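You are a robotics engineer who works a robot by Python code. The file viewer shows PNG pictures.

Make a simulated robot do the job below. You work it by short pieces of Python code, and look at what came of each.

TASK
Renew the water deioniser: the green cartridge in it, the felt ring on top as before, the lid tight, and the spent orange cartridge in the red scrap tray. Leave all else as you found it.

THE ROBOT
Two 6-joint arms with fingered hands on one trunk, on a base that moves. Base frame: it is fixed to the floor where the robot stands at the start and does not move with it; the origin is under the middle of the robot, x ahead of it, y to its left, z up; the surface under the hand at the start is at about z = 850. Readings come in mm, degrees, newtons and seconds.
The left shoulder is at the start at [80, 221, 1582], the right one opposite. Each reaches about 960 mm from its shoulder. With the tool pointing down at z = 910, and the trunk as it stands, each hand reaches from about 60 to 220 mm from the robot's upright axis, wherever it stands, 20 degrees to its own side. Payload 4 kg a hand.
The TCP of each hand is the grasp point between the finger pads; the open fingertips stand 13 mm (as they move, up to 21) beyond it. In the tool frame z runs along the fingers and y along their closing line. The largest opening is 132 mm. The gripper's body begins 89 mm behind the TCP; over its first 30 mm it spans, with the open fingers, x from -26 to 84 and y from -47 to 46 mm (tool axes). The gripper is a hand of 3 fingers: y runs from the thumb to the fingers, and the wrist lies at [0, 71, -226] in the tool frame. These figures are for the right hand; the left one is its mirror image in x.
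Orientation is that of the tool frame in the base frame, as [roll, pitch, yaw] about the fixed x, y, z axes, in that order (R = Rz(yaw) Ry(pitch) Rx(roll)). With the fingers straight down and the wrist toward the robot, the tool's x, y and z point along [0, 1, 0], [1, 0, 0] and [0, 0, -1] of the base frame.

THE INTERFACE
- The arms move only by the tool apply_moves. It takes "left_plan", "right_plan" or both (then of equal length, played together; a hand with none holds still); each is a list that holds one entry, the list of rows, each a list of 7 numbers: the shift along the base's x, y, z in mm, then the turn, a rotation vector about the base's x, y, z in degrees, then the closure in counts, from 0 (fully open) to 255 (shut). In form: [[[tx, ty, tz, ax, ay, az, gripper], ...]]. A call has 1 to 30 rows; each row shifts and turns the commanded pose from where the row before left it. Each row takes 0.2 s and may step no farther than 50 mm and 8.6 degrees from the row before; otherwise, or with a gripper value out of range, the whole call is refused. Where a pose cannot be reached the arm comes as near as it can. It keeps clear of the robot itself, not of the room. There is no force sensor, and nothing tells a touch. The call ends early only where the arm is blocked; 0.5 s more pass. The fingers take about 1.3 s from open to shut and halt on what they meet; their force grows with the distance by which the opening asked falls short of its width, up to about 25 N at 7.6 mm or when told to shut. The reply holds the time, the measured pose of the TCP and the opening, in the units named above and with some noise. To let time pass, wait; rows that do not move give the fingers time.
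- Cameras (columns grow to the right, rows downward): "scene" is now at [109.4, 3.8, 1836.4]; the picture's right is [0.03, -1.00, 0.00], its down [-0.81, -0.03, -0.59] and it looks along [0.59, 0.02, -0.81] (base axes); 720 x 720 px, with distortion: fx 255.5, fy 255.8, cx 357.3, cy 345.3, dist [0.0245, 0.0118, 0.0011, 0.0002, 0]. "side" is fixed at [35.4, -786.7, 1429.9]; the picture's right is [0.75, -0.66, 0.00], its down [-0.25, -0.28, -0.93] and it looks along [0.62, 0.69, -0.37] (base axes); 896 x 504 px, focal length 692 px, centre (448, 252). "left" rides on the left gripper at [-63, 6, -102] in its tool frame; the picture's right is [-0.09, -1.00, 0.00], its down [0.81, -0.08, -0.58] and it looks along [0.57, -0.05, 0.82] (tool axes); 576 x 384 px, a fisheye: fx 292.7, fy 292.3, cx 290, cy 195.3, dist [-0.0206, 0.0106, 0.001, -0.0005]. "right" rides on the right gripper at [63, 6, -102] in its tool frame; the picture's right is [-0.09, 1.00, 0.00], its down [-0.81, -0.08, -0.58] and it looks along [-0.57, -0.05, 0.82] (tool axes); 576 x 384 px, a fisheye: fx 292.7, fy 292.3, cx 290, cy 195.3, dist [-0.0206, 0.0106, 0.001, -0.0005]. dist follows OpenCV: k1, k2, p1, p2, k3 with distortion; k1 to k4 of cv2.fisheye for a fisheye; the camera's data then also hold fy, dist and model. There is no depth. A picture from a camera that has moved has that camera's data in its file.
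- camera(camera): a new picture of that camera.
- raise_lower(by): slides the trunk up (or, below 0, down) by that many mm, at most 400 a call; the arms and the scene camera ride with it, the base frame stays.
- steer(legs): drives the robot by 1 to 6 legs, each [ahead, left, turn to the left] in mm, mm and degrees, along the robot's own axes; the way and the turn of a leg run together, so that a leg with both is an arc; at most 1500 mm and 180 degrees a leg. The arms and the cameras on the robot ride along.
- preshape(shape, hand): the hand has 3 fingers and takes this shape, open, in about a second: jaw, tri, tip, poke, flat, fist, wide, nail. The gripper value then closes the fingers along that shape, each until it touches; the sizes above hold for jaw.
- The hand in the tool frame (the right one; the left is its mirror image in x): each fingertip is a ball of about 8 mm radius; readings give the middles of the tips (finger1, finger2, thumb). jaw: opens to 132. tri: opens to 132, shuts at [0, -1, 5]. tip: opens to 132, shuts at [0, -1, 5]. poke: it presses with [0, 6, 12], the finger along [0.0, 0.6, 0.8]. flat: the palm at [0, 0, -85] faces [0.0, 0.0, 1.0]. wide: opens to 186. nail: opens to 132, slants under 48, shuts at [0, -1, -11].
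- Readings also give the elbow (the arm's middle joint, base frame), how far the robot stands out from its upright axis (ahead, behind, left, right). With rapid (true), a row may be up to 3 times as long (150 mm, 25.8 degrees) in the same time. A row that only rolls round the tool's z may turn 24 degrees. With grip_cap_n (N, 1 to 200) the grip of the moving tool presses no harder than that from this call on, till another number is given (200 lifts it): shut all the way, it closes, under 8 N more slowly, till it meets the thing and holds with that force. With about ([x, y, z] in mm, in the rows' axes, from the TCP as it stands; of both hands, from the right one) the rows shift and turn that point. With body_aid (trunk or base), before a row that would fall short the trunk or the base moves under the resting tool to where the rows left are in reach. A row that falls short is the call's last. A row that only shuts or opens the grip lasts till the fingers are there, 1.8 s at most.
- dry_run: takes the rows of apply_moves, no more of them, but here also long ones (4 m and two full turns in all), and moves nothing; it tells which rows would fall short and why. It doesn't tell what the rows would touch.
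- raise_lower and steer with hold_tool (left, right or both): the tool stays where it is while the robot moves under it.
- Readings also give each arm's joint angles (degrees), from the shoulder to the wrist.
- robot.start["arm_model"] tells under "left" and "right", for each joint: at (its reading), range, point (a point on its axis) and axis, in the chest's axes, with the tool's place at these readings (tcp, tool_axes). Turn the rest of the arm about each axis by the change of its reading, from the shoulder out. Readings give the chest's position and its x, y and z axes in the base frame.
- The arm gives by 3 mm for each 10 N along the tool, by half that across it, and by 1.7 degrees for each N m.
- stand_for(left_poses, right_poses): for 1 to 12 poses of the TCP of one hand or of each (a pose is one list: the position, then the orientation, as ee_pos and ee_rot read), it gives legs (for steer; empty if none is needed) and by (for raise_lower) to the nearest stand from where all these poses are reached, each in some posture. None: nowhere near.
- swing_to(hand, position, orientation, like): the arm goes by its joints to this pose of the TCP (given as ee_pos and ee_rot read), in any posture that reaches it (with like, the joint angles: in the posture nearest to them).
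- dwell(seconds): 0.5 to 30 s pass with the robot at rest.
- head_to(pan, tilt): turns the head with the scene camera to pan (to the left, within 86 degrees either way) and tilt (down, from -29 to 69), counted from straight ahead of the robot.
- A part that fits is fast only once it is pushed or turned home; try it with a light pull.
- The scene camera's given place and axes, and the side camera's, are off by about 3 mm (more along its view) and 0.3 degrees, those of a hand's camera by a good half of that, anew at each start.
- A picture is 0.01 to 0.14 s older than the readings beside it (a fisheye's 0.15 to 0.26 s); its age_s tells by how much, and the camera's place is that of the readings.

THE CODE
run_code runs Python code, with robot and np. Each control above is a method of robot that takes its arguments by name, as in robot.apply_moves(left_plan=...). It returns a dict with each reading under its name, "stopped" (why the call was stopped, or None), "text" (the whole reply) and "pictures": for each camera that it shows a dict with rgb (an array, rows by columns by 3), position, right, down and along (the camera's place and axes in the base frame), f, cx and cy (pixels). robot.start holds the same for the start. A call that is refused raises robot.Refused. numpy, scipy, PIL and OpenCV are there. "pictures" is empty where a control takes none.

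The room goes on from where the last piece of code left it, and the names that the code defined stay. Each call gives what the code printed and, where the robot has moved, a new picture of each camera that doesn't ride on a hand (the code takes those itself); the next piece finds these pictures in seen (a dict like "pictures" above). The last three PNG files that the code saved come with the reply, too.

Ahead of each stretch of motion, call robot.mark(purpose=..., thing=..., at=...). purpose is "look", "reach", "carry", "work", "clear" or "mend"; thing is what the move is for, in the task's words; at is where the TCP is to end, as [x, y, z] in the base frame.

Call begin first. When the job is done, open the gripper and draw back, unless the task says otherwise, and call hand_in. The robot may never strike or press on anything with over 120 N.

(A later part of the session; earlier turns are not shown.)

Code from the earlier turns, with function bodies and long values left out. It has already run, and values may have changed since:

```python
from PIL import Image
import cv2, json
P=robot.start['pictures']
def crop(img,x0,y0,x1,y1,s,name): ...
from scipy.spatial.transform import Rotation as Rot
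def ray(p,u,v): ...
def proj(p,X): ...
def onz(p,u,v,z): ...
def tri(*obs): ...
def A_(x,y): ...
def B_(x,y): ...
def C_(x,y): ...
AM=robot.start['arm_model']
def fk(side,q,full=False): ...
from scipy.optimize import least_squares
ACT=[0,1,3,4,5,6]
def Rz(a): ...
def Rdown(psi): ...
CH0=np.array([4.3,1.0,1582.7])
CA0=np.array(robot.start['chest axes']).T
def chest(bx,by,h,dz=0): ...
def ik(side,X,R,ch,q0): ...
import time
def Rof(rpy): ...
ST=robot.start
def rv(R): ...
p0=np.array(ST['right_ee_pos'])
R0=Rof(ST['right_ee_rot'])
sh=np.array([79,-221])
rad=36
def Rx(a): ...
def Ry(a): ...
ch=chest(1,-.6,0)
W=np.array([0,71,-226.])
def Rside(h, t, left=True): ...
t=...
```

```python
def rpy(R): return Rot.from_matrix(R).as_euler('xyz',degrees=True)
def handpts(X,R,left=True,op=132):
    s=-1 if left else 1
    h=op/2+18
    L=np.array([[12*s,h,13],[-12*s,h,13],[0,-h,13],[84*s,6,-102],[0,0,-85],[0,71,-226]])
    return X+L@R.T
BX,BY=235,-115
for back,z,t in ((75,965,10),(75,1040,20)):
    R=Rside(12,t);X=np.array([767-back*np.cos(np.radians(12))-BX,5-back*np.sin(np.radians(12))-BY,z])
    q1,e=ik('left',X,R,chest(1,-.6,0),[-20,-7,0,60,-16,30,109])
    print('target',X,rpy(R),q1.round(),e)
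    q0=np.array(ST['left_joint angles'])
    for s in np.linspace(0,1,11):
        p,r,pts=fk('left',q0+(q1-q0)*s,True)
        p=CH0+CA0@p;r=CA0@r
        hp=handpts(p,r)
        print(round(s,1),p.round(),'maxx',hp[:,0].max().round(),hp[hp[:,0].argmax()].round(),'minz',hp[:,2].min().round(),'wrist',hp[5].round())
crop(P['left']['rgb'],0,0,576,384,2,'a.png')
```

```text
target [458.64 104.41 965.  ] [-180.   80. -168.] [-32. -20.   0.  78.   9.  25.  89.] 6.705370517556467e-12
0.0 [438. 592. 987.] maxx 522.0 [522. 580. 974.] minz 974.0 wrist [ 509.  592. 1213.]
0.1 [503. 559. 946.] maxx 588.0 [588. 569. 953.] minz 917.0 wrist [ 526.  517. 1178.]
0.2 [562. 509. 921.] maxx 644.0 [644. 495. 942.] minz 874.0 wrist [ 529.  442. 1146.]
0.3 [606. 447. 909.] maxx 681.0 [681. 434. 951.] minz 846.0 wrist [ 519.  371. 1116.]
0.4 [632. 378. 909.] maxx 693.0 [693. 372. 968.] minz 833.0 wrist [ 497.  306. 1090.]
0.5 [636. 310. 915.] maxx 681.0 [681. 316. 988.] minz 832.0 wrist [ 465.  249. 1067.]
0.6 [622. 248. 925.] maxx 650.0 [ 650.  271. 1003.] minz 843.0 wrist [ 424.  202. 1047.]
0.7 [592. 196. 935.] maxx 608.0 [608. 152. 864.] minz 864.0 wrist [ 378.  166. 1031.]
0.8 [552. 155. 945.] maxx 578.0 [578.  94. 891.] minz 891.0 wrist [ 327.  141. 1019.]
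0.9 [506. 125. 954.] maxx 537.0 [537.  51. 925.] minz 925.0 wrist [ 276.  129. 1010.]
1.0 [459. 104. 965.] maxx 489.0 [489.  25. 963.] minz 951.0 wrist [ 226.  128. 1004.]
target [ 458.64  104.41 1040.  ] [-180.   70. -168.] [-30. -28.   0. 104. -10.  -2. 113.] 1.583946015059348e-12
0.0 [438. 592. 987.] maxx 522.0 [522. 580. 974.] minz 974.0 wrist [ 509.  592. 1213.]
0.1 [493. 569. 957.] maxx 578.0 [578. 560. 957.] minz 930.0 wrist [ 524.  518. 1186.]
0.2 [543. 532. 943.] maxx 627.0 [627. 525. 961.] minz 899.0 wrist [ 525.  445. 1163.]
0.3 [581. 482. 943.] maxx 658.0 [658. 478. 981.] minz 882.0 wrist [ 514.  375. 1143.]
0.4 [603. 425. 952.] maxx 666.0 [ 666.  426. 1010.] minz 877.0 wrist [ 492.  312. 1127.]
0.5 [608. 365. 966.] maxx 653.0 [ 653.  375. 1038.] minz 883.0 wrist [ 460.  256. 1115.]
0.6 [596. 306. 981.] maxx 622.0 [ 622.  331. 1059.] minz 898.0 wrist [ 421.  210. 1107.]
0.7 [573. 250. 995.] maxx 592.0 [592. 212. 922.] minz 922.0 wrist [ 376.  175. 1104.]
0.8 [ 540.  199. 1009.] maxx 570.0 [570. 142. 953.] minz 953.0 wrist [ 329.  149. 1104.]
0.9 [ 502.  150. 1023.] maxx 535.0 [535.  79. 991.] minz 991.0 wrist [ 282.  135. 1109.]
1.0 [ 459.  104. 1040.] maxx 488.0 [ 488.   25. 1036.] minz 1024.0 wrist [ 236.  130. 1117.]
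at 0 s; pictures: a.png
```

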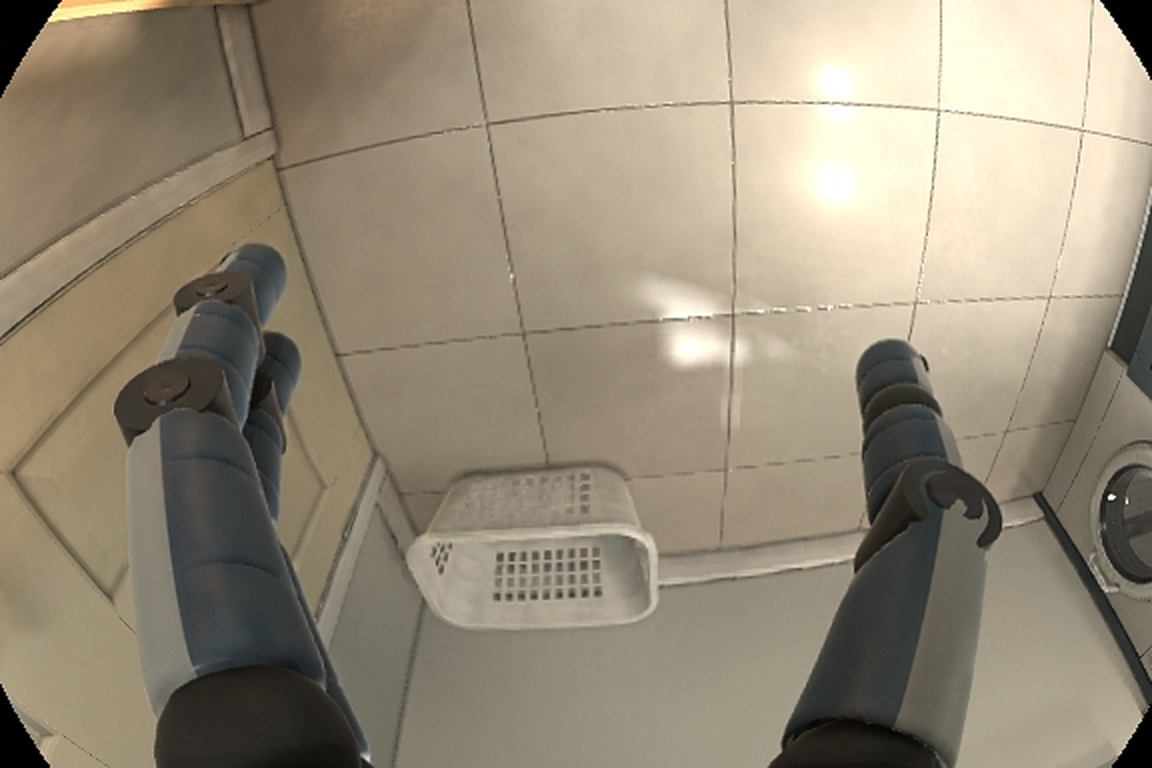

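```python
def tips(st,side):
    return np.array(st[side+'_ee_pos'])+np.array(st[side+'_fingertips'])@Rof(st[side+'_ee_rot']).T
def circ(c,r,z,n=90):
    a=np.linspace(0,2*np.pi,n);return np.stack([c[0]+r*np.cos(a),c[1]+r*np.sin(a),np.full(n,z)],1)
def overlay(p,box,s,name,curves=(),pts=(),ret=False):
    x0,y0,x1,y1=box
    im=np.array(Image.fromarray(p['rgb'][y0:y1,x0:x1]).resize((int((x1-x0)*s),int((y1-y0)*s)),Image.BICUBIC))
    f=lambda X:((proj(p,X)-[x0,y0]+.5)*s-.5)
    for c in curves:
        for q in f(c): cv2.circle(im,(int(round(q[0])),int(round(q[1]))),1,(255,0,255),-1)
    for c in pts:
        q=f(c)[0];cv2.drawMarker(im,(int(round(q[0])),int(round(q[1]))),(255,0,0),cv2.MARKER_CROSS,12,1)
    if ret: return im
    Image.fromarray(im).save(name)
def avg(cam,n=6):
    ps=[robot.camera(camera=cam)['pictures'][cam] for _ in range(n)]
    p=dict(ps[-1]);p['rgb']=np.mean([q['rgb'] for q in ps],0).round().astype(np.uint8)
    for k in ('position','right','down','along'): p[k]=np.mean([q[k] for q in ps],0)
    return p
D0=avg('side',4);S0=avg('scene',4)
c=(767,5)
cur=[circ(c,38,1054),circ(c,38,988),circ(c,70,868),circ(c,70,850),circ(c,34,884)]
overlay(D0,(405,190,605,400),5,'a.png',cur,list(tips(ST,'right')))
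overlay(S0,(335,310,465,405),9,'b.png',cur,list(tips(ST,'right')))
overlay(D0,(80,170,200,240),6,'c.png',[],list(tips(ST,'left')))
```

```text
at 0 s; pictures: a.png, b.png, c.png
```

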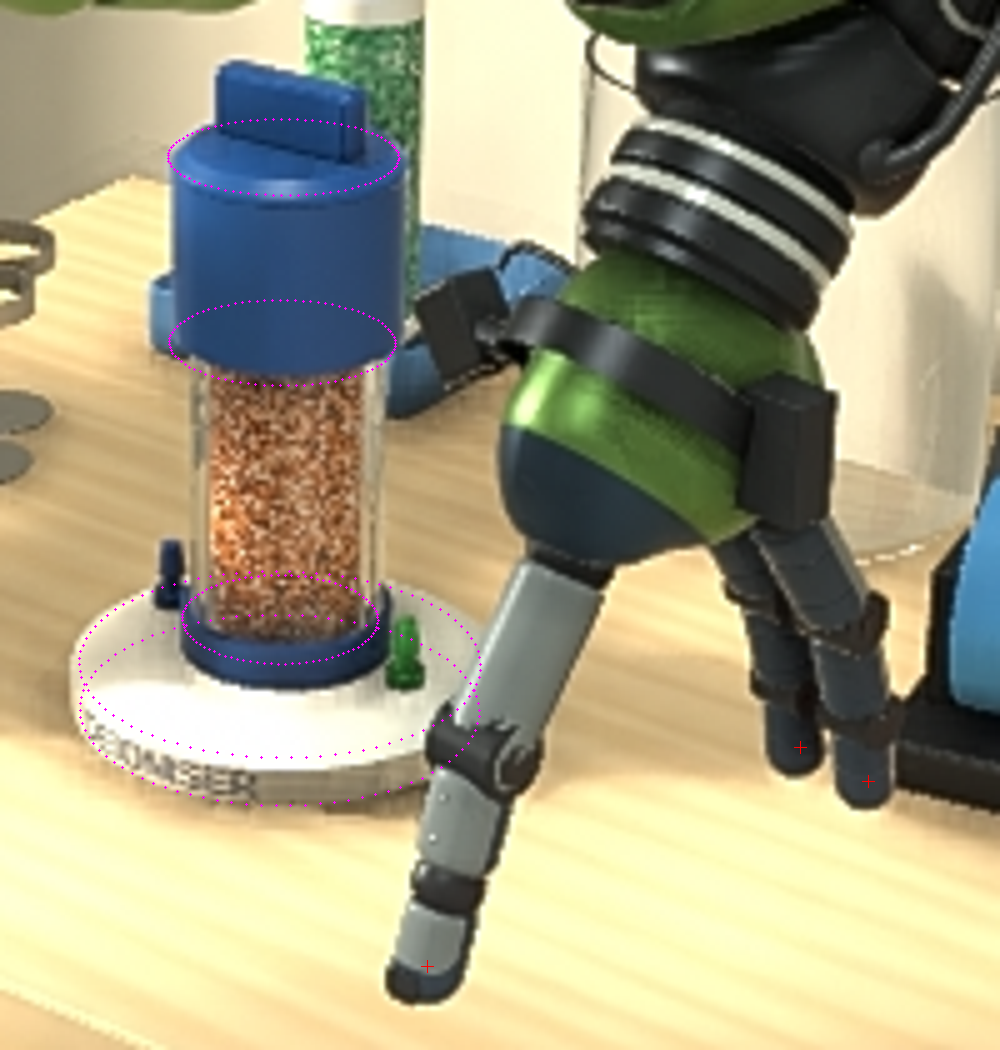

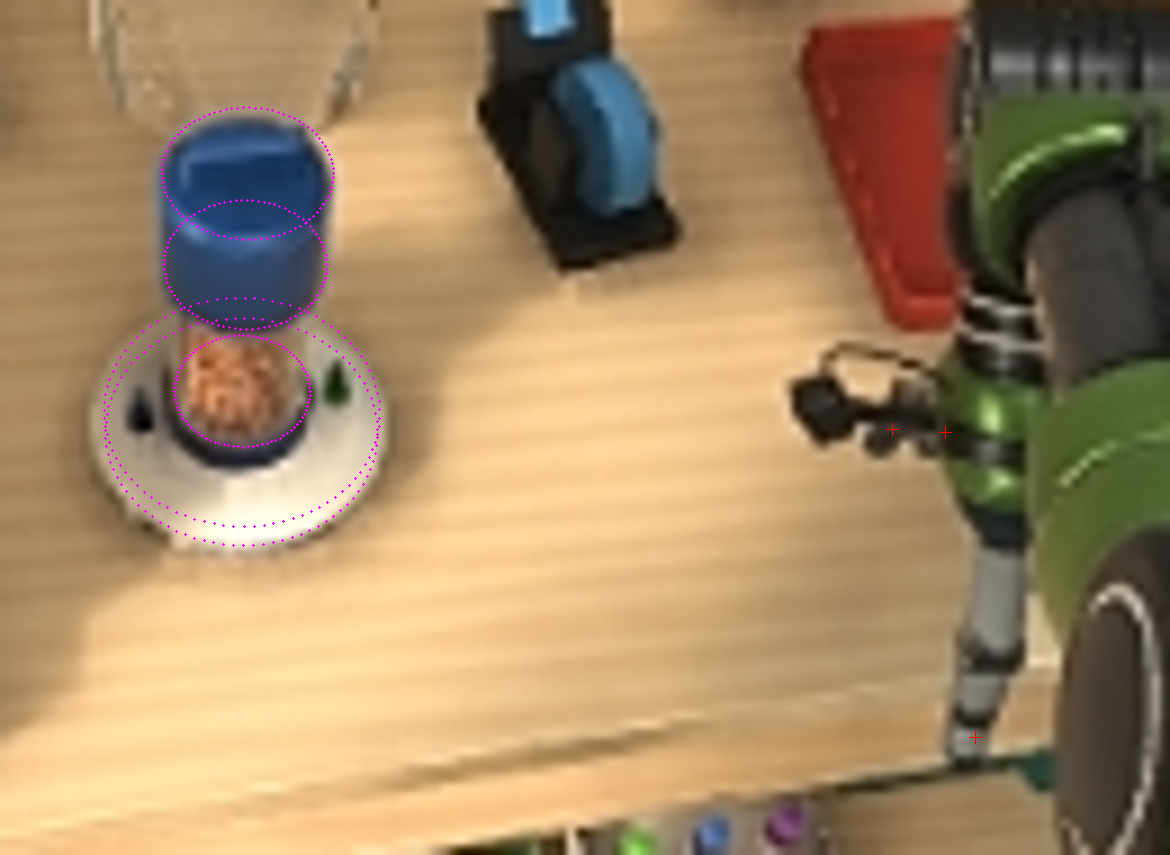

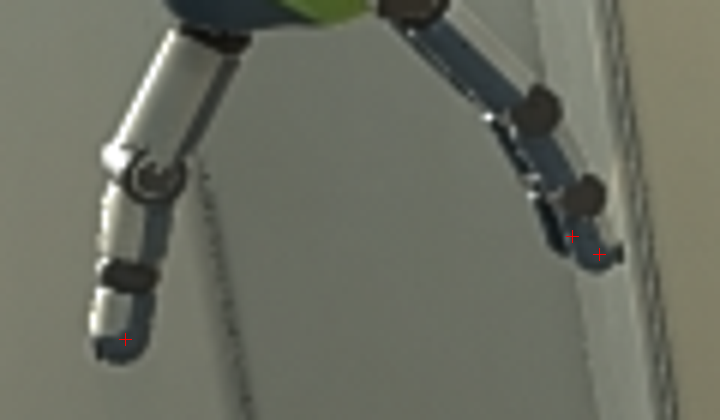

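```python
C=np.array([768.,1.]);DRV=np.array([234.,-115.])
def ss(x): x=np.clip(x,0,1);return x*x*(3-2*x)
def rows_from(poses,grips):
    rows=[]
    for (p0,r0),(p1,r1),g in zip(poses[:-1],poses[1:],grips):
        rows.append([float(x) for x in (*(p1-p0),*rv(r1@r0.T),g)])
    return rows
def stat(rows):
    a=np.array(rows);return len(rows),np.linalg.norm(a[:,:3],axis=1).max().round(1),np.linalg.norm(a[:,3:6],axis=1).max().round(1)
hd=np.array([np.cos(np.radians(12)),np.sin(np.radians(12))])
RL=Rside(12,5);XL=np.r_[C-80*hd-DRV,945]
q0=np.array(ST['left_joint angles']);q1,e=ik('left',XL,RL,chest(1,-.6,0),[-20,-7,0,60,-16,30,109]);print(q1,e)
def Lq(s):
    w=np.array([ss((s-.3)/.7),ss(s/.75),0,ss(s/.75),ss(s/.9),ss(s/.9),ss(s/.9)])
    return q0+(q1-q0)*w
def Lpose(s):
    p,r=fk('left',Lq(s));return CH0+CA0@p,CA0@r
pl0=np.array(ST['left_ee_pos']);rl0=Rof(ST['left_ee_rot'])
dp=pl0-Lpose(0)[0];dr=rv(rl0@Lpose(0)[1].T);print(dp,dr)
fine=np.linspace(0,1,400);PP=[Lpose(s) for s in fine]
cost=np.r_[0,np.cumsum([max(np.linalg.norm(b[0]-a[0])/45,np.linalg.norm(rv(b[1]@a[1].T))/8.3) for a,b in zip(PP[:-1],PP[1:])])]
print('rows needed',cost[-1])
N=30
sv=np.interp(np.linspace(0,cost[-1],N+1),cost,fine)
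LP=[]
for s in sv:
    p,r=Lpose(s);k=1-ss(s/.4)
    LP.append((p+dp*k,Rot.from_rotvec(dr*k,degrees=True).as_matrix()@r))
for i in range(0,N+1,2):
    hp=handpts(*LP[i]);print(i,LP[i][0].round(),Lq(sv[i]).round(),'far',hp[hp[:,0].argmax()].round(),'minz',hp[:,2].min().round(),'wrist',hp[5].round())
Lrows=rows_from(LP,[0]*N);print(stat(Lrows))
XR=np.r_[C-DRV,1130];psi0=-131
RP=[]
for s in np.linspace(0,1,N+1):
    p=p0+(XR-p0)*np.array([ss(s),ss(s),ss((s-.15)/.85)])
    RP.append((p,Rz(psi0*(0.5*s+0.5*ss(s)))@R0))
Rrows=rows_from(RP,[60]*N);print(stat(Rrows))
q=np.array(ST['right_joint angles'])
for i in range(0,N+1,3):
    q,e=ik('right',*RP[i],chest(1,-.6,0),q);print(i,RP[i][0].round(),q.round(),round(e,1))
print(robot.dry_run(left_plan=[Lrows],right_plan=[Rrows])['text'])
```

```text
[-34.84 -15.92   0.    66.32  11.39  36.29  84.45] 1.9302804736018022e-12
[ 4.32  0.68 -0.77] [-0.08  0.21 -0.03]
rows needed 22.346714533876874
0 [442. 593. 986.] [  41.   32.    0.   52.  -27. -114.  -45.] far [526. 605. 973.] minz 973.0 wrist [ 514.  593. 1212.]
2 [447. 598. 937.] [  41.   27.    0.   54.  -24. -101.  -35.] far [533. 593. 935.] minz 911.0 wrist [ 485.  569. 1169.]
4 [452. 599. 901.] [ 41.  21.   0.  55. -21. -90. -24.] far [537. 601. 913.] minz 863.0 wrist [ 456.  546. 1132.]
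6 [454. 597. 877.] [ 41.  17.   0.  57. -18. -78. -15.] far [536. 606. 903.] minz 826.0 wrist [ 428.  522. 1100.]
8 [457. 589. 862.] [ 40.  12.   0.  58. -15. -67.  -5.] far [531. 605. 902.] minz 799.0 wrist [ 403.  496. 1073.]
10 [465. 569. 854.] [ 38.   8.   0.  59. -12. -56.   4.] far [529. 590. 908.] minz 782.0 wrist [ 384.  460. 1048.]
12 [476. 537. 853.] [ 34.   3.   0.  61. -10. -45.  14.] far [525. 562. 918.] minz 774.0 wrist [ 367.  418. 1026.]
14 [483. 498. 856.] [ 30.  -1.   0.  62.  -7. -33.  24.] far [517. 528. 930.] minz 774.0 wrist [ 351.  374. 1008.]
16 [487. 455. 864.] [ 24.  -5.   0.  63.  -4. -22.  34.] far [504. 490. 940.] minz 783.0 wrist [332. 331. 994.]
18 [486. 410. 873.] [ 17.  -8.   0.  64.  -1. -11.  43.] far [512. 378. 799.] minz 799.0 wrist [312. 292. 983.]
20 [482. 364. 884.] [ 10. -11.   0.  65.   2.  -1.  52.] far [520. 324. 820.] minz 820.0 wrist [291. 257. 974.]
22 [477. 319. 897.] [  2. -14.   0.  66.   4.   9.  61.] far [524. 270. 845.] minz 845.0 wrist [271. 227. 969.]
24 [473. 274. 910.] [ -6. -15.   0.  66.   7.  19.  69.] far [524. 216. 874.] minz 874.0 wrist [255. 201. 966.]
26 [475. 224. 927.] [-15. -16.   0.  66.   9.  27.  77.] far [524. 158. 907.] minz 907.0 wrist [246. 176. 965.]
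28 [471. 164. 941.] [-25. -16.   0.  66.  11.  34.  83.] far [513.  91. 936.] minz 932.0 wrist [236. 148. 965.]
30 [456.  99. 945.] [-35. -16.   0.  66.  11.  36.  84.] far [486.  20. 944.] minz 932.0 wrist [221. 122. 965.]
(30, np.float64(33.5), np.float64(6.2))
(30, np.float64(22.5), np.float64(5.5))
0 [ 613. -295.  987.] [   7.   45.    0.   29.   -5. -114.   -7.] 0.0
3 [ 611. -284.  987.] [   7.   44.    0.   31.    1. -115.    2.] 0.6
6 [ 605. -253.  989.] [   5.   43.    0.   33.   10. -115.   16.] 6.8
9 [ 596. -206.  999.] [   2.   37.    0.   44.   22. -115.   36.] 14.4
12 [ 585. -151. 1017.] [  -2.   28.    0.   64.   34. -115.   59.] 1.9
15 [ 574.  -90. 1040.] [  -7.   24.    0.   75.   40. -107.   82.] 0.0
18 [ 562.  -29. 1065.] [-14.  21.   0.  83.  40. -97. 103.] 0.0
21 [ 551.   27. 1089.] [-21.  19.   0.  89.  35. -88. 123.] 0.0
24 [ 542.   73. 1110.] [-28.  20.   0.  92.  26. -81. 142.] 0.0
27 [ 536.  104. 1125.] [-32.  21.   0.  93.  16. -77. 157.] 0.0
30 [ 534.  116. 1130.] [-35.  21.   0.  94.  10. -76. 167.] 0.0
right hand would fall short: row 3, 5, 6, 7, 8, 9, 10, 11, 12, 13, 14, 15, 16, 17, 18, 19, 20, 21, 22 (row 3: joint 5 at its end (1 is at the shoulder); short by 7.0 mm and 3.0 degrees; another posture of the arm reaches the last pose; with body_aid the robot looks for a place from which the rows are in reach)
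left fingertips at the last pose, as now bent (base frame): [[445.0, 173.0, 957.0], [443.0, 172.0, 933.0], [474.0, 27.0, 945.0]]
right fingertips at the last pose, as now bent (base frame): [[493.0, 52.0, 1125.0], [475.0, 67.0, 1125.0], [581.0, 172.0, 1126.0]]
at 0 s; pictures: scene, side
```

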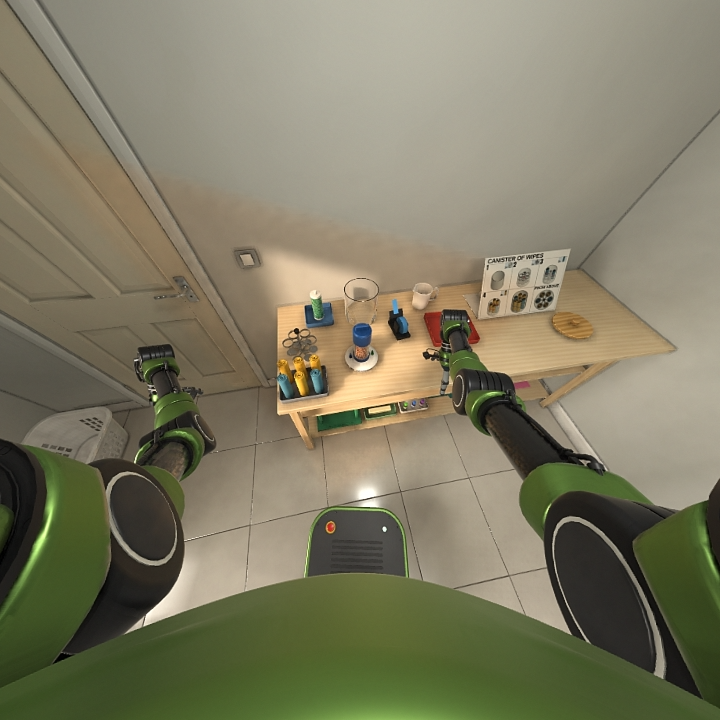

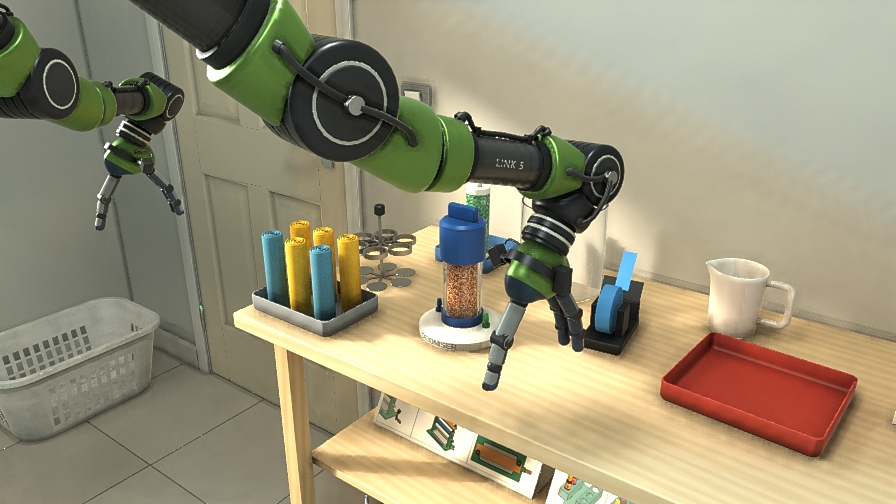

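```python
def FKb(side,q,ch):
    p,r=fk(side,q);return ch[0]+ch[1]@p,ch[1]@r
ch0=(CH0,CA0)
def solve_arm(side,X,q,ch):
    q=np.array(q,float)
    def f(v):
        qq=q.copy();qq[[0,1,3]]=v;return FKb(side,qq,ch)[0]-X
    s=least_squares(f,q[[0,1,3]]);q[[0,1,3]]=s.x;return q
def resample(poses,N,dmax=45,amax=8.3,ease=0.35):
    cost=np.r_[0,np.cumsum([max(np.linalg.norm(b[0]-a[0])/dmax,np.linalg.norm(rv(b[1]@a[1].T))/amax,1e-6) for a,b in zip(poses[:-1],poses[1:])])]
    u=np.linspace(0,1,N+1);u=(1-ease)*u+ease*ss(u)
    from scipy.spatial.transform import Slerp
    sl=Slerp(cost,Rot.from_matrix(np.array([p[1] for p in poses])));ps=np.array([p[0] for p in poses])
    t=np.clip(u*cost[-1],0,cost[-1])
    return [(np.array([np.interp(x,cost,ps[:,k]) for k in range(3)]),sl(x).as_matrix()) for x in t],cost[-1]
PL=[];q=q0.copy();QL=[]
for s in np.linspace(0,1,81):
    X=pl0+(XL-pl0)*s+np.array([-25,0,25])*np.sin(np.pi*s)
    q[4:]=q0[4:]+(q1[4:]-q0[4:])*s
    k=1-ss(s/.4)
    q=solve_arm('left',X-dp*k,q,ch0);p,r=FKb('left',q,ch0)
    PL.append((X,Rot.from_rotvec(dr*k,degrees=True).as_matrix()@r));QL.append(q.copy())
for i in range(0,81,8):
    hp=handpts(*PL[i]);print(i,PL[i][0].round(),QL[i].round(),'far',hp[hp[:,0].argmax()].round(),'minz',hp[:,2].min().round(),'wrist',hp[5].round())
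N=27
LP,cst=resample(PL,N);Lrows=rows_from(LP,[0]*N);print(cst,stat(Lrows))
psi0=-128
qr0=np.array(ST['right_joint angles']);qr1,e=ik('right',XR,Rdown(psi0),ch0,[-35,21,0,94,10,-76,165]);print(qr1,e)
pr,rr=FKb('right',qr0,ch0);dpr=p0-pr;drr=rv(R0@rr.T)
PR=[];q=qr0.copy()
for s in np.linspace(0,1,81):
    X=p0+(XR-p0)*s;k=1-ss(s/.4)
    q[4:]=qr0[4:]+(qr1[4:]-qr0[4:])*s;q[4]+=22*np.sin(np.pi*s)
    q=solve_arm('right',X-dpr*k,q,ch0);p,r=FKb('right',q,ch0)
    PR.append((X,Rot.from_rotvec(drr*k,degrees=True).as_matrix()@r))
    if round(s*80)%8==0:
        hp=handpts(*PR[-1],left=False);print(X.round(),q.round(),'z axis',PR[-1][1][:,2],'minz',hp[:,2].min().round())
RP,cst=resample(PR,N);Rrows=rows_from(RP,[45]*N);print(cst,stat(Rrows))
print(robot.dry_run(left_plan=[Lrows],right_plan=[Rrows])['text'])
```

```text
0 [442. 593. 986.] [  41.   32.    0.   52.  -27. -114.  -45.] far [526. 605. 973.] minz 973.0 wrist [ 514.  593. 1212.]
8 [436. 544. 990.] [ 37.   4.   0.  92. -23. -99. -32.] far [ 519.  532. 1009.] minz 945.0 wrist [ 410.  466. 1213.]
16 [430. 494. 993.] [ 33.  -9.   0. 103. -20. -84. -19.] far [ 506.  483. 1033.] minz 931.0 wrist [ 350.  394. 1192.]
24 [426. 445. 994.] [ 28. -19.   0. 107. -16. -69.  -6.] far [ 490.  436. 1051.] minz 920.0 wrist [ 304.  339. 1167.]
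32 [424. 395. 994.] [ 22. -26.   0. 107. -12. -54.   7.] far [ 473.  394. 1064.] minz 912.0 wrist [ 268.  295. 1141.]
40 [424. 346. 991.] [ 14. -30.   0. 105.  -8. -39.  20.] far [ 456.  355. 1070.] minz 906.0 wrist [ 240.  260. 1113.]
48 [427. 297. 985.] [  4. -31.   0. 100.  -4. -24.  33.] far [ 443.  321. 1066.] minz 905.0 wrist [ 221.  231. 1083.]
56 [432. 247. 978.] [ -6. -30.   0.  94.  -0.  -9.  45.] far [456. 205. 908.] minz 908.0 wrist [ 211.  206. 1053.]
64 [438. 198. 968.] [-17. -27.   0.  86.   4.   6.  58.] far [469. 138. 917.] minz 917.0 wrist [ 208.  182. 1022.]
72 [447. 149. 957.] [-26. -22.   0.  77.   8.  21.  71.] far [479.  75. 930.] minz 930.0 wrist [213. 154. 992.]
80 [456.  99. 945.] [-35. -16.   0.  66.  11.  36.  84.] far [486.  20. 944.] minz 932.0 wrist [221. 122. 965.]
21.622026096447502 (27, np.float64(26.4), np.float64(7.8))
[-34.4   21.33   0.    93.35  11.55 -76.29 163.57] 3.164751278889054e-13
[ 613. -295.  987.] [   7.   43.    0.   34.   -5. -116.   -8.] z axis [-0. -0. -1.] minz 974.0
[ 605. -254. 1001.] [   4.   55.    0.   11.    3. -112.    9.] z axis [-0.13 -0.04 -0.99] minz 978.0
[ 597. -213. 1016.] [  -0.   60.    0.    1.   11. -108.   27.] z axis [-0.19 -0.11 -0.98] minz 990.0
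[ 589. -172. 1030.] [  -4.   63.    0.   -4.   18. -104.   44.] z axis [-0.25 -0.18 -0.95] minz 1006.0
[ 581. -131. 1044.] [  -9.   65.    0.   -6.   22. -100.   61.] z axis [-0.32 -0.26 -0.91] minz 1026.0
[ 574.  -90. 1059.] [-13.  66.   0.  -6.  25. -96.  78.] z axis [-0.38 -0.34 -0.86] minz 1039.0
[ 566.  -49. 1073.] [-18.  67.   0.  -5.  26. -92.  95.] z axis [-0.43 -0.4  -0.81] minz 1042.0
[ 558.   -7. 1087.] [-23.  67.   0.  -3.  24. -88. 112.] z axis [-0.48 -0.44 -0.76] minz 1044.0
[ 550.   34. 1101.] [-27.  67.   0.  -0.  21. -84. 129.] z axis [-0.52 -0.46 -0.72] minz 1048.0
[ 542.   75. 1116.] [-31.  68.   0.   1.  17. -80. 146.] z axis [-0.55 -0.44 -0.71] minz 1054.0
[ 534.  116. 1130.] [-34.  70.   0.   1.  12. -76. 164.] z axis [-0.58 -0.39 -0.72] minz 1065.0
16.596451256474637 (27, np.float64(19.6), np.float64(6.0))
left hand would fall short: row 12, 13, 14, 15, 16, 17, 18, 19, 20, 21, 22, 23, 24, 25, 26, 27 (row 12: the arm would meet the robot's body; short by 15.0 mm and 5.0 degrees; another posture of the arm reaches the last pose; with body_aid the robot looks for a place from which the rows are in reach)
right hand would fall short: row 8, 10, 13, 16, 18, 20, 22, 24, 26 (row 8: joint 3 at its end (1 is at the shoulder); short by 19.0 mm and 5.0 degrees; another posture of the arm reaches the last pose; with body_aid the robot looks for a place from which the rows are in reach)
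left fingertips at the last pose, as now bent (base frame): [[445.0, 173.0, 957.0], [443.0, 172.0, 933.0], [474.0, 27.0, 945.0]]
right fingertips at the last pose, as now bent (base frame): [[509.0, 58.0, 1173.0], [491.0, 74.0, 1178.0], [559.0, 161.0, 1077.0]]
at 0 s; pictures: scene, side
```

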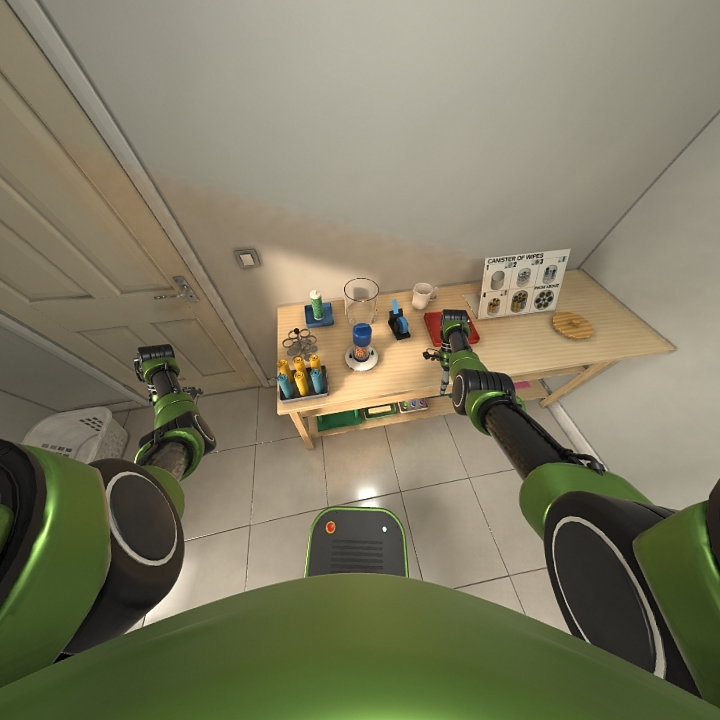

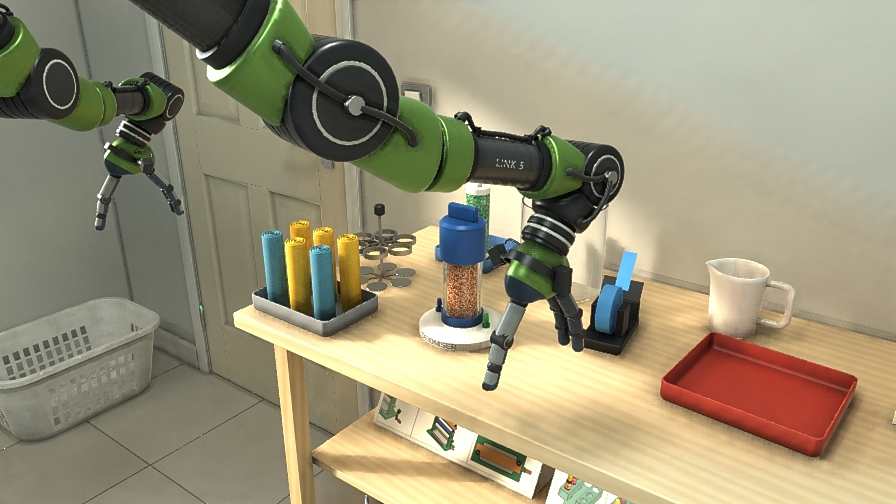

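```python
for bul in (0,12,22):
    PL=[];q=q0.copy();QL=[]
    for s in np.linspace(0,1,81):
        X=pl0+(XL-pl0)*s+np.array([bul,10,25])*np.sin(np.pi*s)
        q[4:]=q0[4:]+(q1[4:]-q0[4:])*s
        k=1-ss(s/.4)
        q=solve_arm('left',X-dp*k,q,ch0);p,r=FKb('left',q,ch0)
        PL.append((X,Rot.from_rotvec(dr*k,degrees=True).as_matrix()@r));QL.append(q.copy())
    for i in range(24,81,8):
        hp=handpts(*PL[i]);print(i,PL[i][0].round(),QL[i].round(),'far',hp[hp[:,0].argmax()].round(),'minz',hp[:,2].min().round())
    LP,cst=resample(PL,N);Lrows=rows_from(LP,[0]*N);print(cst,stat(Lrows))
    t=robot.dry_run(left_plan=[Lrows])['text'];print(bul,t)
    if 'short' not in t.split('\n')[0] or 'no row' in t: break
PR=[]
for s in np.linspace(0,1,81):
    k=1-ss(s/.4);q=qr0+(qr1-qr0)*s;q[4]+=15*np.sin(np.pi*s)
    p,r=FKb('right',q,ch0)
    PR.append((p+dpr*k,Rot.from_rotvec(drr*k,degrees=True).as_matrix()@r))
    if round(s*80)%8==0:
        hp=handpts(*PR[-1],left=False);print(PR[-1][0].round(),q.round(),'z axis',PR[-1][1][:,2],'minz',hp[:,2].min().round(),hp[hp[:,0].argmax()].round())
RP,cst=resample(PR,N);Rrows=rows_from(RP,[45]*N);print(cst,stat(Rrows))
print(robot.dry_run(left_plan=[Lrows],right_plan=[Rrows])['text'])
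```

```text
24 [446. 453. 994.] [ 28. -16.   0. 105. -16. -69.  -6.] far [ 510.  444. 1052.] minz 920.0
32 [448. 405. 994.] [ 22. -22.   0. 105. -12. -54.   7.] far [ 495.  403. 1065.] minz 911.0
40 [449. 356. 991.] [ 14. -26.   0. 102.  -8. -39.  20.] far [ 480.  365. 1071.] minz 906.0
48 [450. 306. 985.] [  5. -28.   0.  97.  -4. -24.  33.] far [465. 282. 905.] minz 905.0
56 [452. 256. 978.] [ -5. -27.   0.  91.  -0.  -9.  45.] far [479. 213. 909.] minz 909.0
64 [453. 204. 968.] [-15. -25.   0.  84.   4.   6.  58.] far [486. 144. 917.] minz 917.0
72 [454. 152. 957.] [-25. -21.   0.  76.   8.  21.  71.] far [488.  79. 930.] minz 930.0
80 [456.  99. 945.] [-35. -16.   0.  66.  11.  36.  84.] far [486.  20. 944.] minz 932.0
21.751664329152902 (27, np.float64(25.4), np.float64(7.8))
0 left hand would fall short: row 20 (row 20: the arm can't take that pose from this posture; short by 10.0 mm and 3.0 degrees; another posture of the arm reaches the last pose; with body_aid the robot looks for a place from which the rows are in reach)
left fingertips at the last pose, as now bent (base frame): [[445.0, 173.0, 957.0], [443.0, 172.0, 933.0], [474.0, 27.0, 945.0]]
24 [456. 453. 994.] [ 27. -15.   0. 104. -16. -69.  -6.] far [ 519.  443. 1052.] minz 920.0
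32 [459. 405. 994.] [ 21. -21.   0. 103. -12. -54.   7.] far [ 506.  402. 1065.] minz 911.0
40 [461. 356. 991.] [ 14. -25.   0. 101.  -8. -39.  20.] far [ 491.  365. 1071.] minz 906.0
48 [462. 306. 985.] [  5. -26.   0.  96.  -4. -24.  33.] far [477. 282. 905.] minz 905.0
56 [461. 256. 978.] [ -4. -26.   0.  91.  -0.  -9.  45.] far [489. 213. 909.] minz 909.0
64 [460. 204. 968.] [-15. -24.   0.  84.   4.   6.  58.] far [494. 144. 918.] minz 918.0
72 [458. 152. 957.] [-25. -21.   0.  76.   8.  21.  71.] far [492.  79. 930.] minz 930.0
80 [456.  99. 945.] [-35. -16.   0.  66.  11.  36.  84.] far [486.  20. 944.] minz 932.0
21.78782170676585 (27, np.float64(25.3), np.float64(7.9))
12 every row is in reach
left fingertips at the last pose, as now bent (base frame): [[445.0, 173.0, 957.0], [443.0, 172.0, 933.0], [474.0, 27.0, 945.0]]
[ 613. -295.  987.] [   7.   43.    0.   34.   -5. -116.   -8.] z axis [-0. -0. -1.] minz 974.0 [ 697. -283.  974.]
[ 645. -259.  992.] [   3.   40.    0.   40.    1. -112.    9.] z axis [ 0.13 -0.09 -0.99] minz 967.0 [ 731. -264.  990.]
[ 665. -220. 1002.] [  -1.   38.    0.   46.    7. -108.   27.] z axis [ 0.21 -0.17 -0.96] minz 968.0 [ 747. -243. 1011.]
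[ 673. -180. 1015.] [  -5.   36.    0.   52.   12. -104.   44.] z axis [ 0.25 -0.23 -0.94] minz 975.0 [ 747. -219. 1031.]
[ 671. -138. 1030.] [ -10.   34.    0.   58.   16. -100.   61.] z axis [ 0.25 -0.28 -0.93] minz 986.0 [ 733. -194. 1050.]
[ 659.  -97. 1045.] [-14.  32.   0.  64.  18. -96.  78.] z axis [ 0.22 -0.31 -0.92] minz 1001.0 [ 714.  -32. 1146.]
[ 641.  -56. 1059.] [-18.  30.   0.  69.  19. -92.  95.] z axis [ 0.17 -0.32 -0.93] minz 1018.0 [ 706.   -9. 1165.]
[ 617.  -15. 1075.] [-22.  28.   0.  75.  19. -88. 112.] z axis [ 0.12 -0.29 -0.95] minz 1038.0 [ 689.   10. 1183.]
[ 591.   27. 1091.] [-26.  26.   0.  81.  17. -84. 129.] z axis [ 0.06 -0.24 -0.97] minz 1060.0 [ 664.   27. 1201.]
[ 563.   71. 1109.] [-30.  23.   0.  87.  15. -80. 146.] z axis [ 0.02 -0.14 -0.99] minz 1086.0 [ 633.   43. 1217.]
[ 534.  116. 1130.] [-34.  21.   0.  93.  12. -76. 164.] z axis [ 0. -0. -1.] minz 1117.0 [ 597.   60. 1232.]
16.585488800033094 (27, np.float64(21.3), np.float64(6.0))
every row is in reach
left fingertips at the last pose, as now bent (base frame): [[445.0, 173.0, 957.0], [443.0, 172.0, 933.0], [474.0, 27.0, 945.0]]
right fingertips at the last pose, as now bent (base frame): [[496.0, 50.0, 1125.0], [477.0, 65.0, 1125.0], [578.0, 175.0, 1126.0]]
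at 0 s; pictures: scene, side
```

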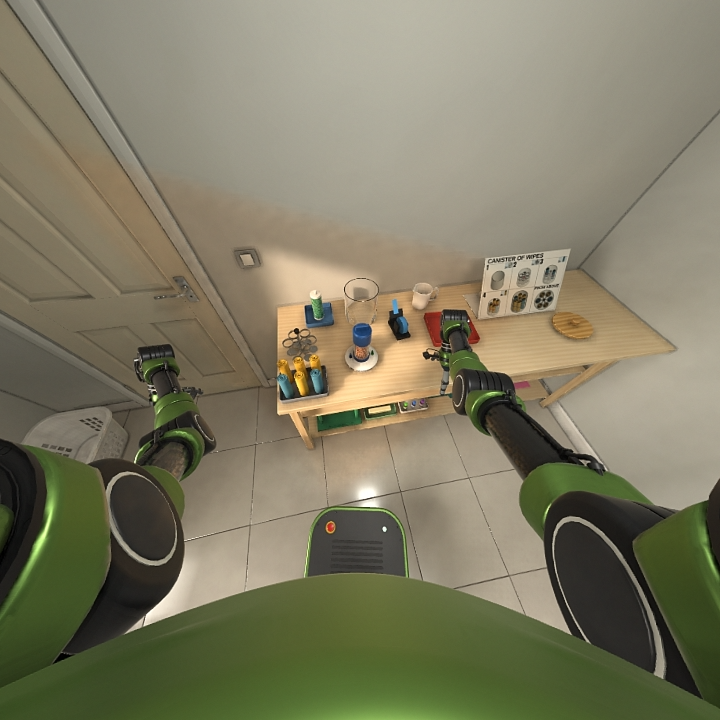

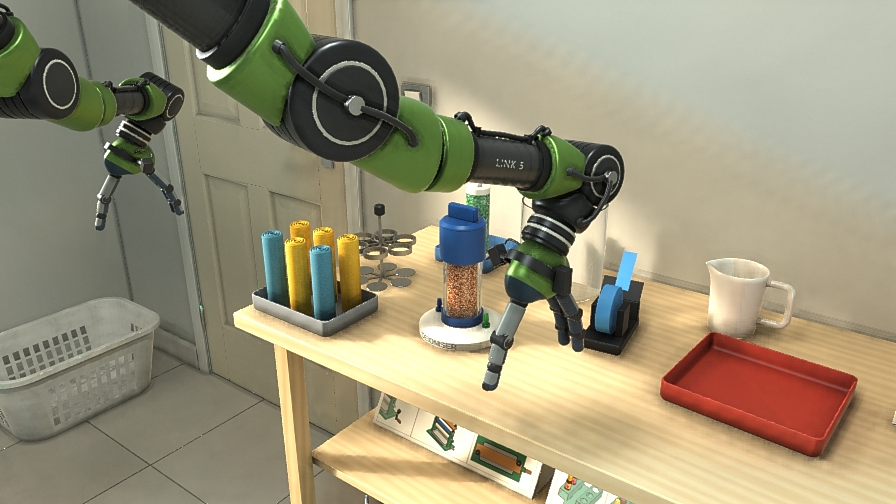

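```python
OBS={'roll1':(596,174,20,1002),'roll2':(660,186,20,1002),'roll3':(572,294,20,1002),'roll4':(584,234,20,1002),'roll5':(648,246,20,1002),'roll6':(636,306,20,1002),
 'rack':(800,282,80,960),'knob':(800,282,12,1010),'glass':(1020,10,82,1055),'tape':(940,-180,60,940),'tapetip':(1025,-150,30,975),'jug':(1130,-320,60,980),
 'deion':(768,1,40,1080),'dbase':(768,1,76,898),'green':(1013,226,27,1040),'gtray1':(600,175,45,882),'gtray2':(660,195,45,882),'gtray3':(560,300,40,882)}
def spheres(X,R,left,op=132):
    s=-1 if left else 1;h=op/2+9;L=[]
    for x in (12,-12): L+=[(x,h,5,9),(x,h,-15,11),(x,(h+30)/2+14,-40,13),(x,40,-70,12)]
    L+=[(0,-h,5,11),(0,-h,-15,12),(0,-(h+30)/2-14,-40,15),(0,-40,-70,13),(66*s,6,-104,22),(0,0,-125,47),(0,30,-170,42),(0,71,-226,52)]
    L=np.array(L,float);return X+L[:,:3]@R.T,L[:,3]
def clear(poses,left,op=132,skip=()):
    res={}
    for i,(X,R) in enumerate(poses):
        c,r=spheres(X,R,left,op)
        for n,(x,y,rr,zt) in OBS.items():
            if n in skip: continue
            d=(np.hypot(np.maximum(np.hypot(c[:,0]-x,c[:,1]-y)-rr,0),np.maximum(c[:,2]-zt,0))-r).min()
            if d<res.get(n,(1e9,))[0]: res[n]=(round(float(d)),i)
        u=(c[:,0]-495)*.977+(c[:,1]-330)*.212;v=-(c[:,0]-495)*.212+(c[:,1]-330)*.977
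        d=(np.sqrt(np.maximum(-u,0)**2+np.maximum(v,0)**2+np.maximum(c[:,2]-850,0)**2)-r).min()
        if d<res.get('table',(1e9,))[0]: res['table']=(round(float(d)),i)
    return sorted(res.items(),key=lambda kv:kv[1][0])[:5]
def between(LPo,RPo,ol=132,orr=132):
    m=[]
    for a,b in zip(LPo,RPo):
        c1,r1=spheres(*a,True,ol);c2,r2=spheres(*b,False,orr)
        m.append((np.linalg.norm(c1[:,None]-c2[None],axis=2)-r1[:,None]-r2[None]).min())
    return round(min(m)),int(np.argmin(m))
cl=clear(LP,True);cr=clear(RP,False);print(cl,cr,between(LP,RP))
KEYS=['time','left_ee_pos','left_ee_rot','left_opening','left_joint angles','right_ee_pos','right_ee_rot','right_opening','right_joint angles','robot x, y, heading','chest position','stopped']
def show(r):
    global ST
    ST=r
    for k in KEYS: print(k,':',r.get(k))
    ex=[l for l in r['text'].split('\n') if not any(l.startswith(k) for k in ('time','left_','right_','trunk','robot x','stands','chest','head'))]
    if ex: print(ex)
if cl[0][1][0]>25 and cr[0][1][0]>25:
    robot.mark(purpose='reach',thing='deioniser (left hand: its tube, right hand: its lid)',at=[float(x) for x in XL])
    r=robot.apply_moves(left_plan=[Lrows],right_plan=[Rrows]);show(r)
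    pl=avg('left',2);pr=avg('right',2)
    crop(pl['rgb'],0,0,576,384,2,'a.png');crop(pr['rgb'],0,0,576,384,2,'b.png')
```

```text
[('gtray3', (51, 16)), ('table', (62, 16)), ('gtray1', (71, 19)), ('roll3', (72, 16)), ('roll4', (75, 18))] [('deion', (54, 12)), ('roll1', (77, 21)), ('roll2', (95, 22)), ('roll4', (110, 24)), ('table', (117, 6))] (130, 27)
time : 6.8
left_ee_pos : [454.7, 98.1, 946.2]
left_ee_rot : [-179.8, 85.0, -167.7]
left_opening : 131.9
left_joint angles : [-35.9, -16.4, 0.0, 67.0, 13.4, 36.4, 82.8]
right_ee_pos : [532.8, 114.2, 1130.1]
right_ee_rot : [179.9, -0.2, -37.7]
right_opening : 108.7
right_joint angles : [-34.6, 20.7, 0.0, 94.6, 11.3, -76.9, 163.5]
robot x, y, heading : [1.0, -0.6, 0.0]
chest position : [1.6, 0.6, 1581.6]
stopped : None
["left joints allow a turn about the tool's z of: [20.0, -90.0]", "right joints allow a turn about the tool's z of: [0.0, -80.0]"]
at 7 s; pictures: scene, side, a.png, b.png
```

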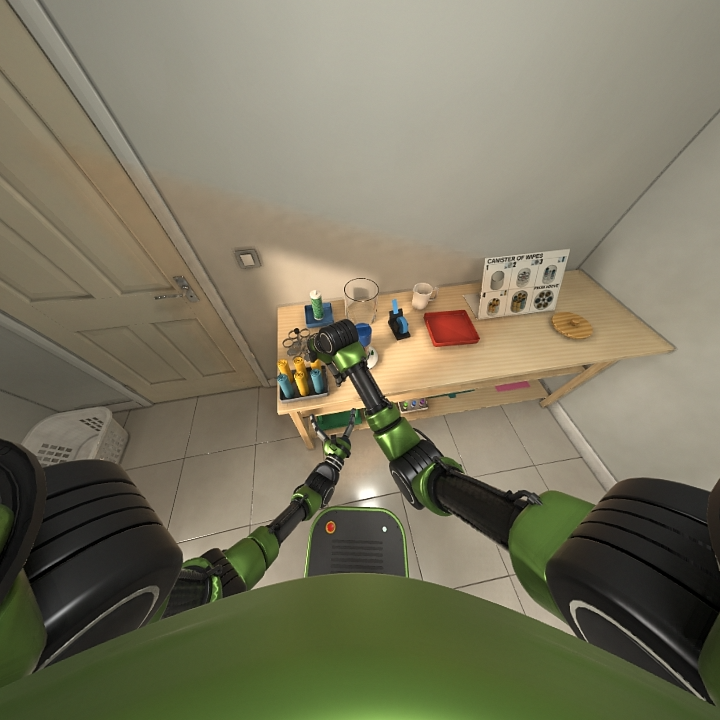

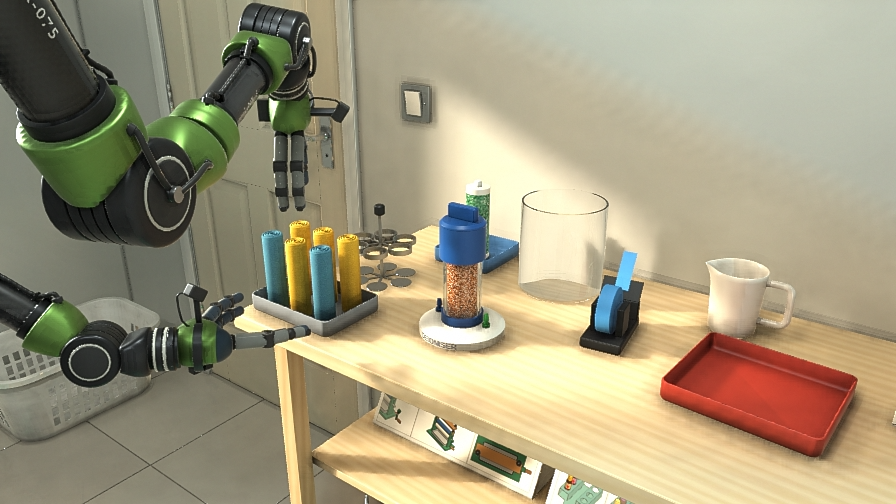

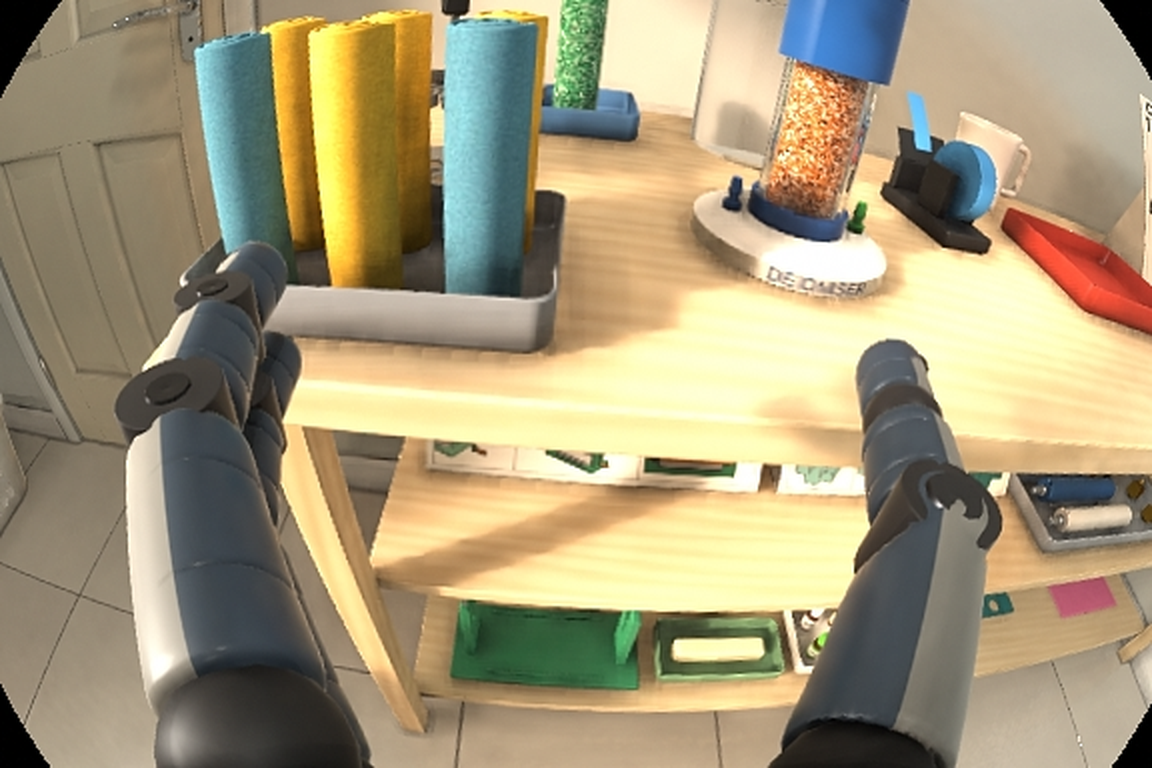

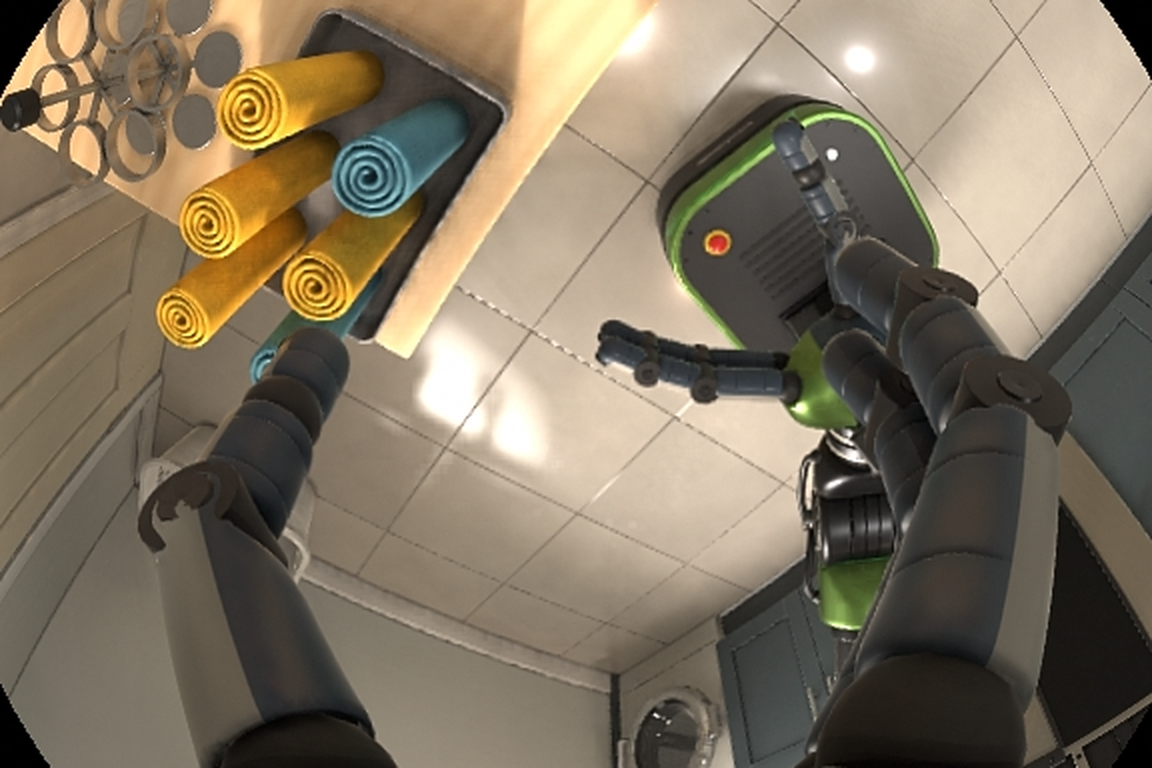

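```python
D1=avg('side',4);pl1=pl
cur=[circ(C,38,1054),circ(C,38,991),circ(C,75,865),circ(C,75,850),circ(C,36,878)]
overlay(pl,(330,0,470,160),7,'a.png',cur)
overlay(D1,(410,170,520,360),6,'b.png',cur)
overlay(D1,(170,170,330,380),5,'c.png',[],list(tips(ST,'left'))+list(tips(ST,'right')))
```

```text
at 7 s; pictures: a.png, b.png, c.png
```

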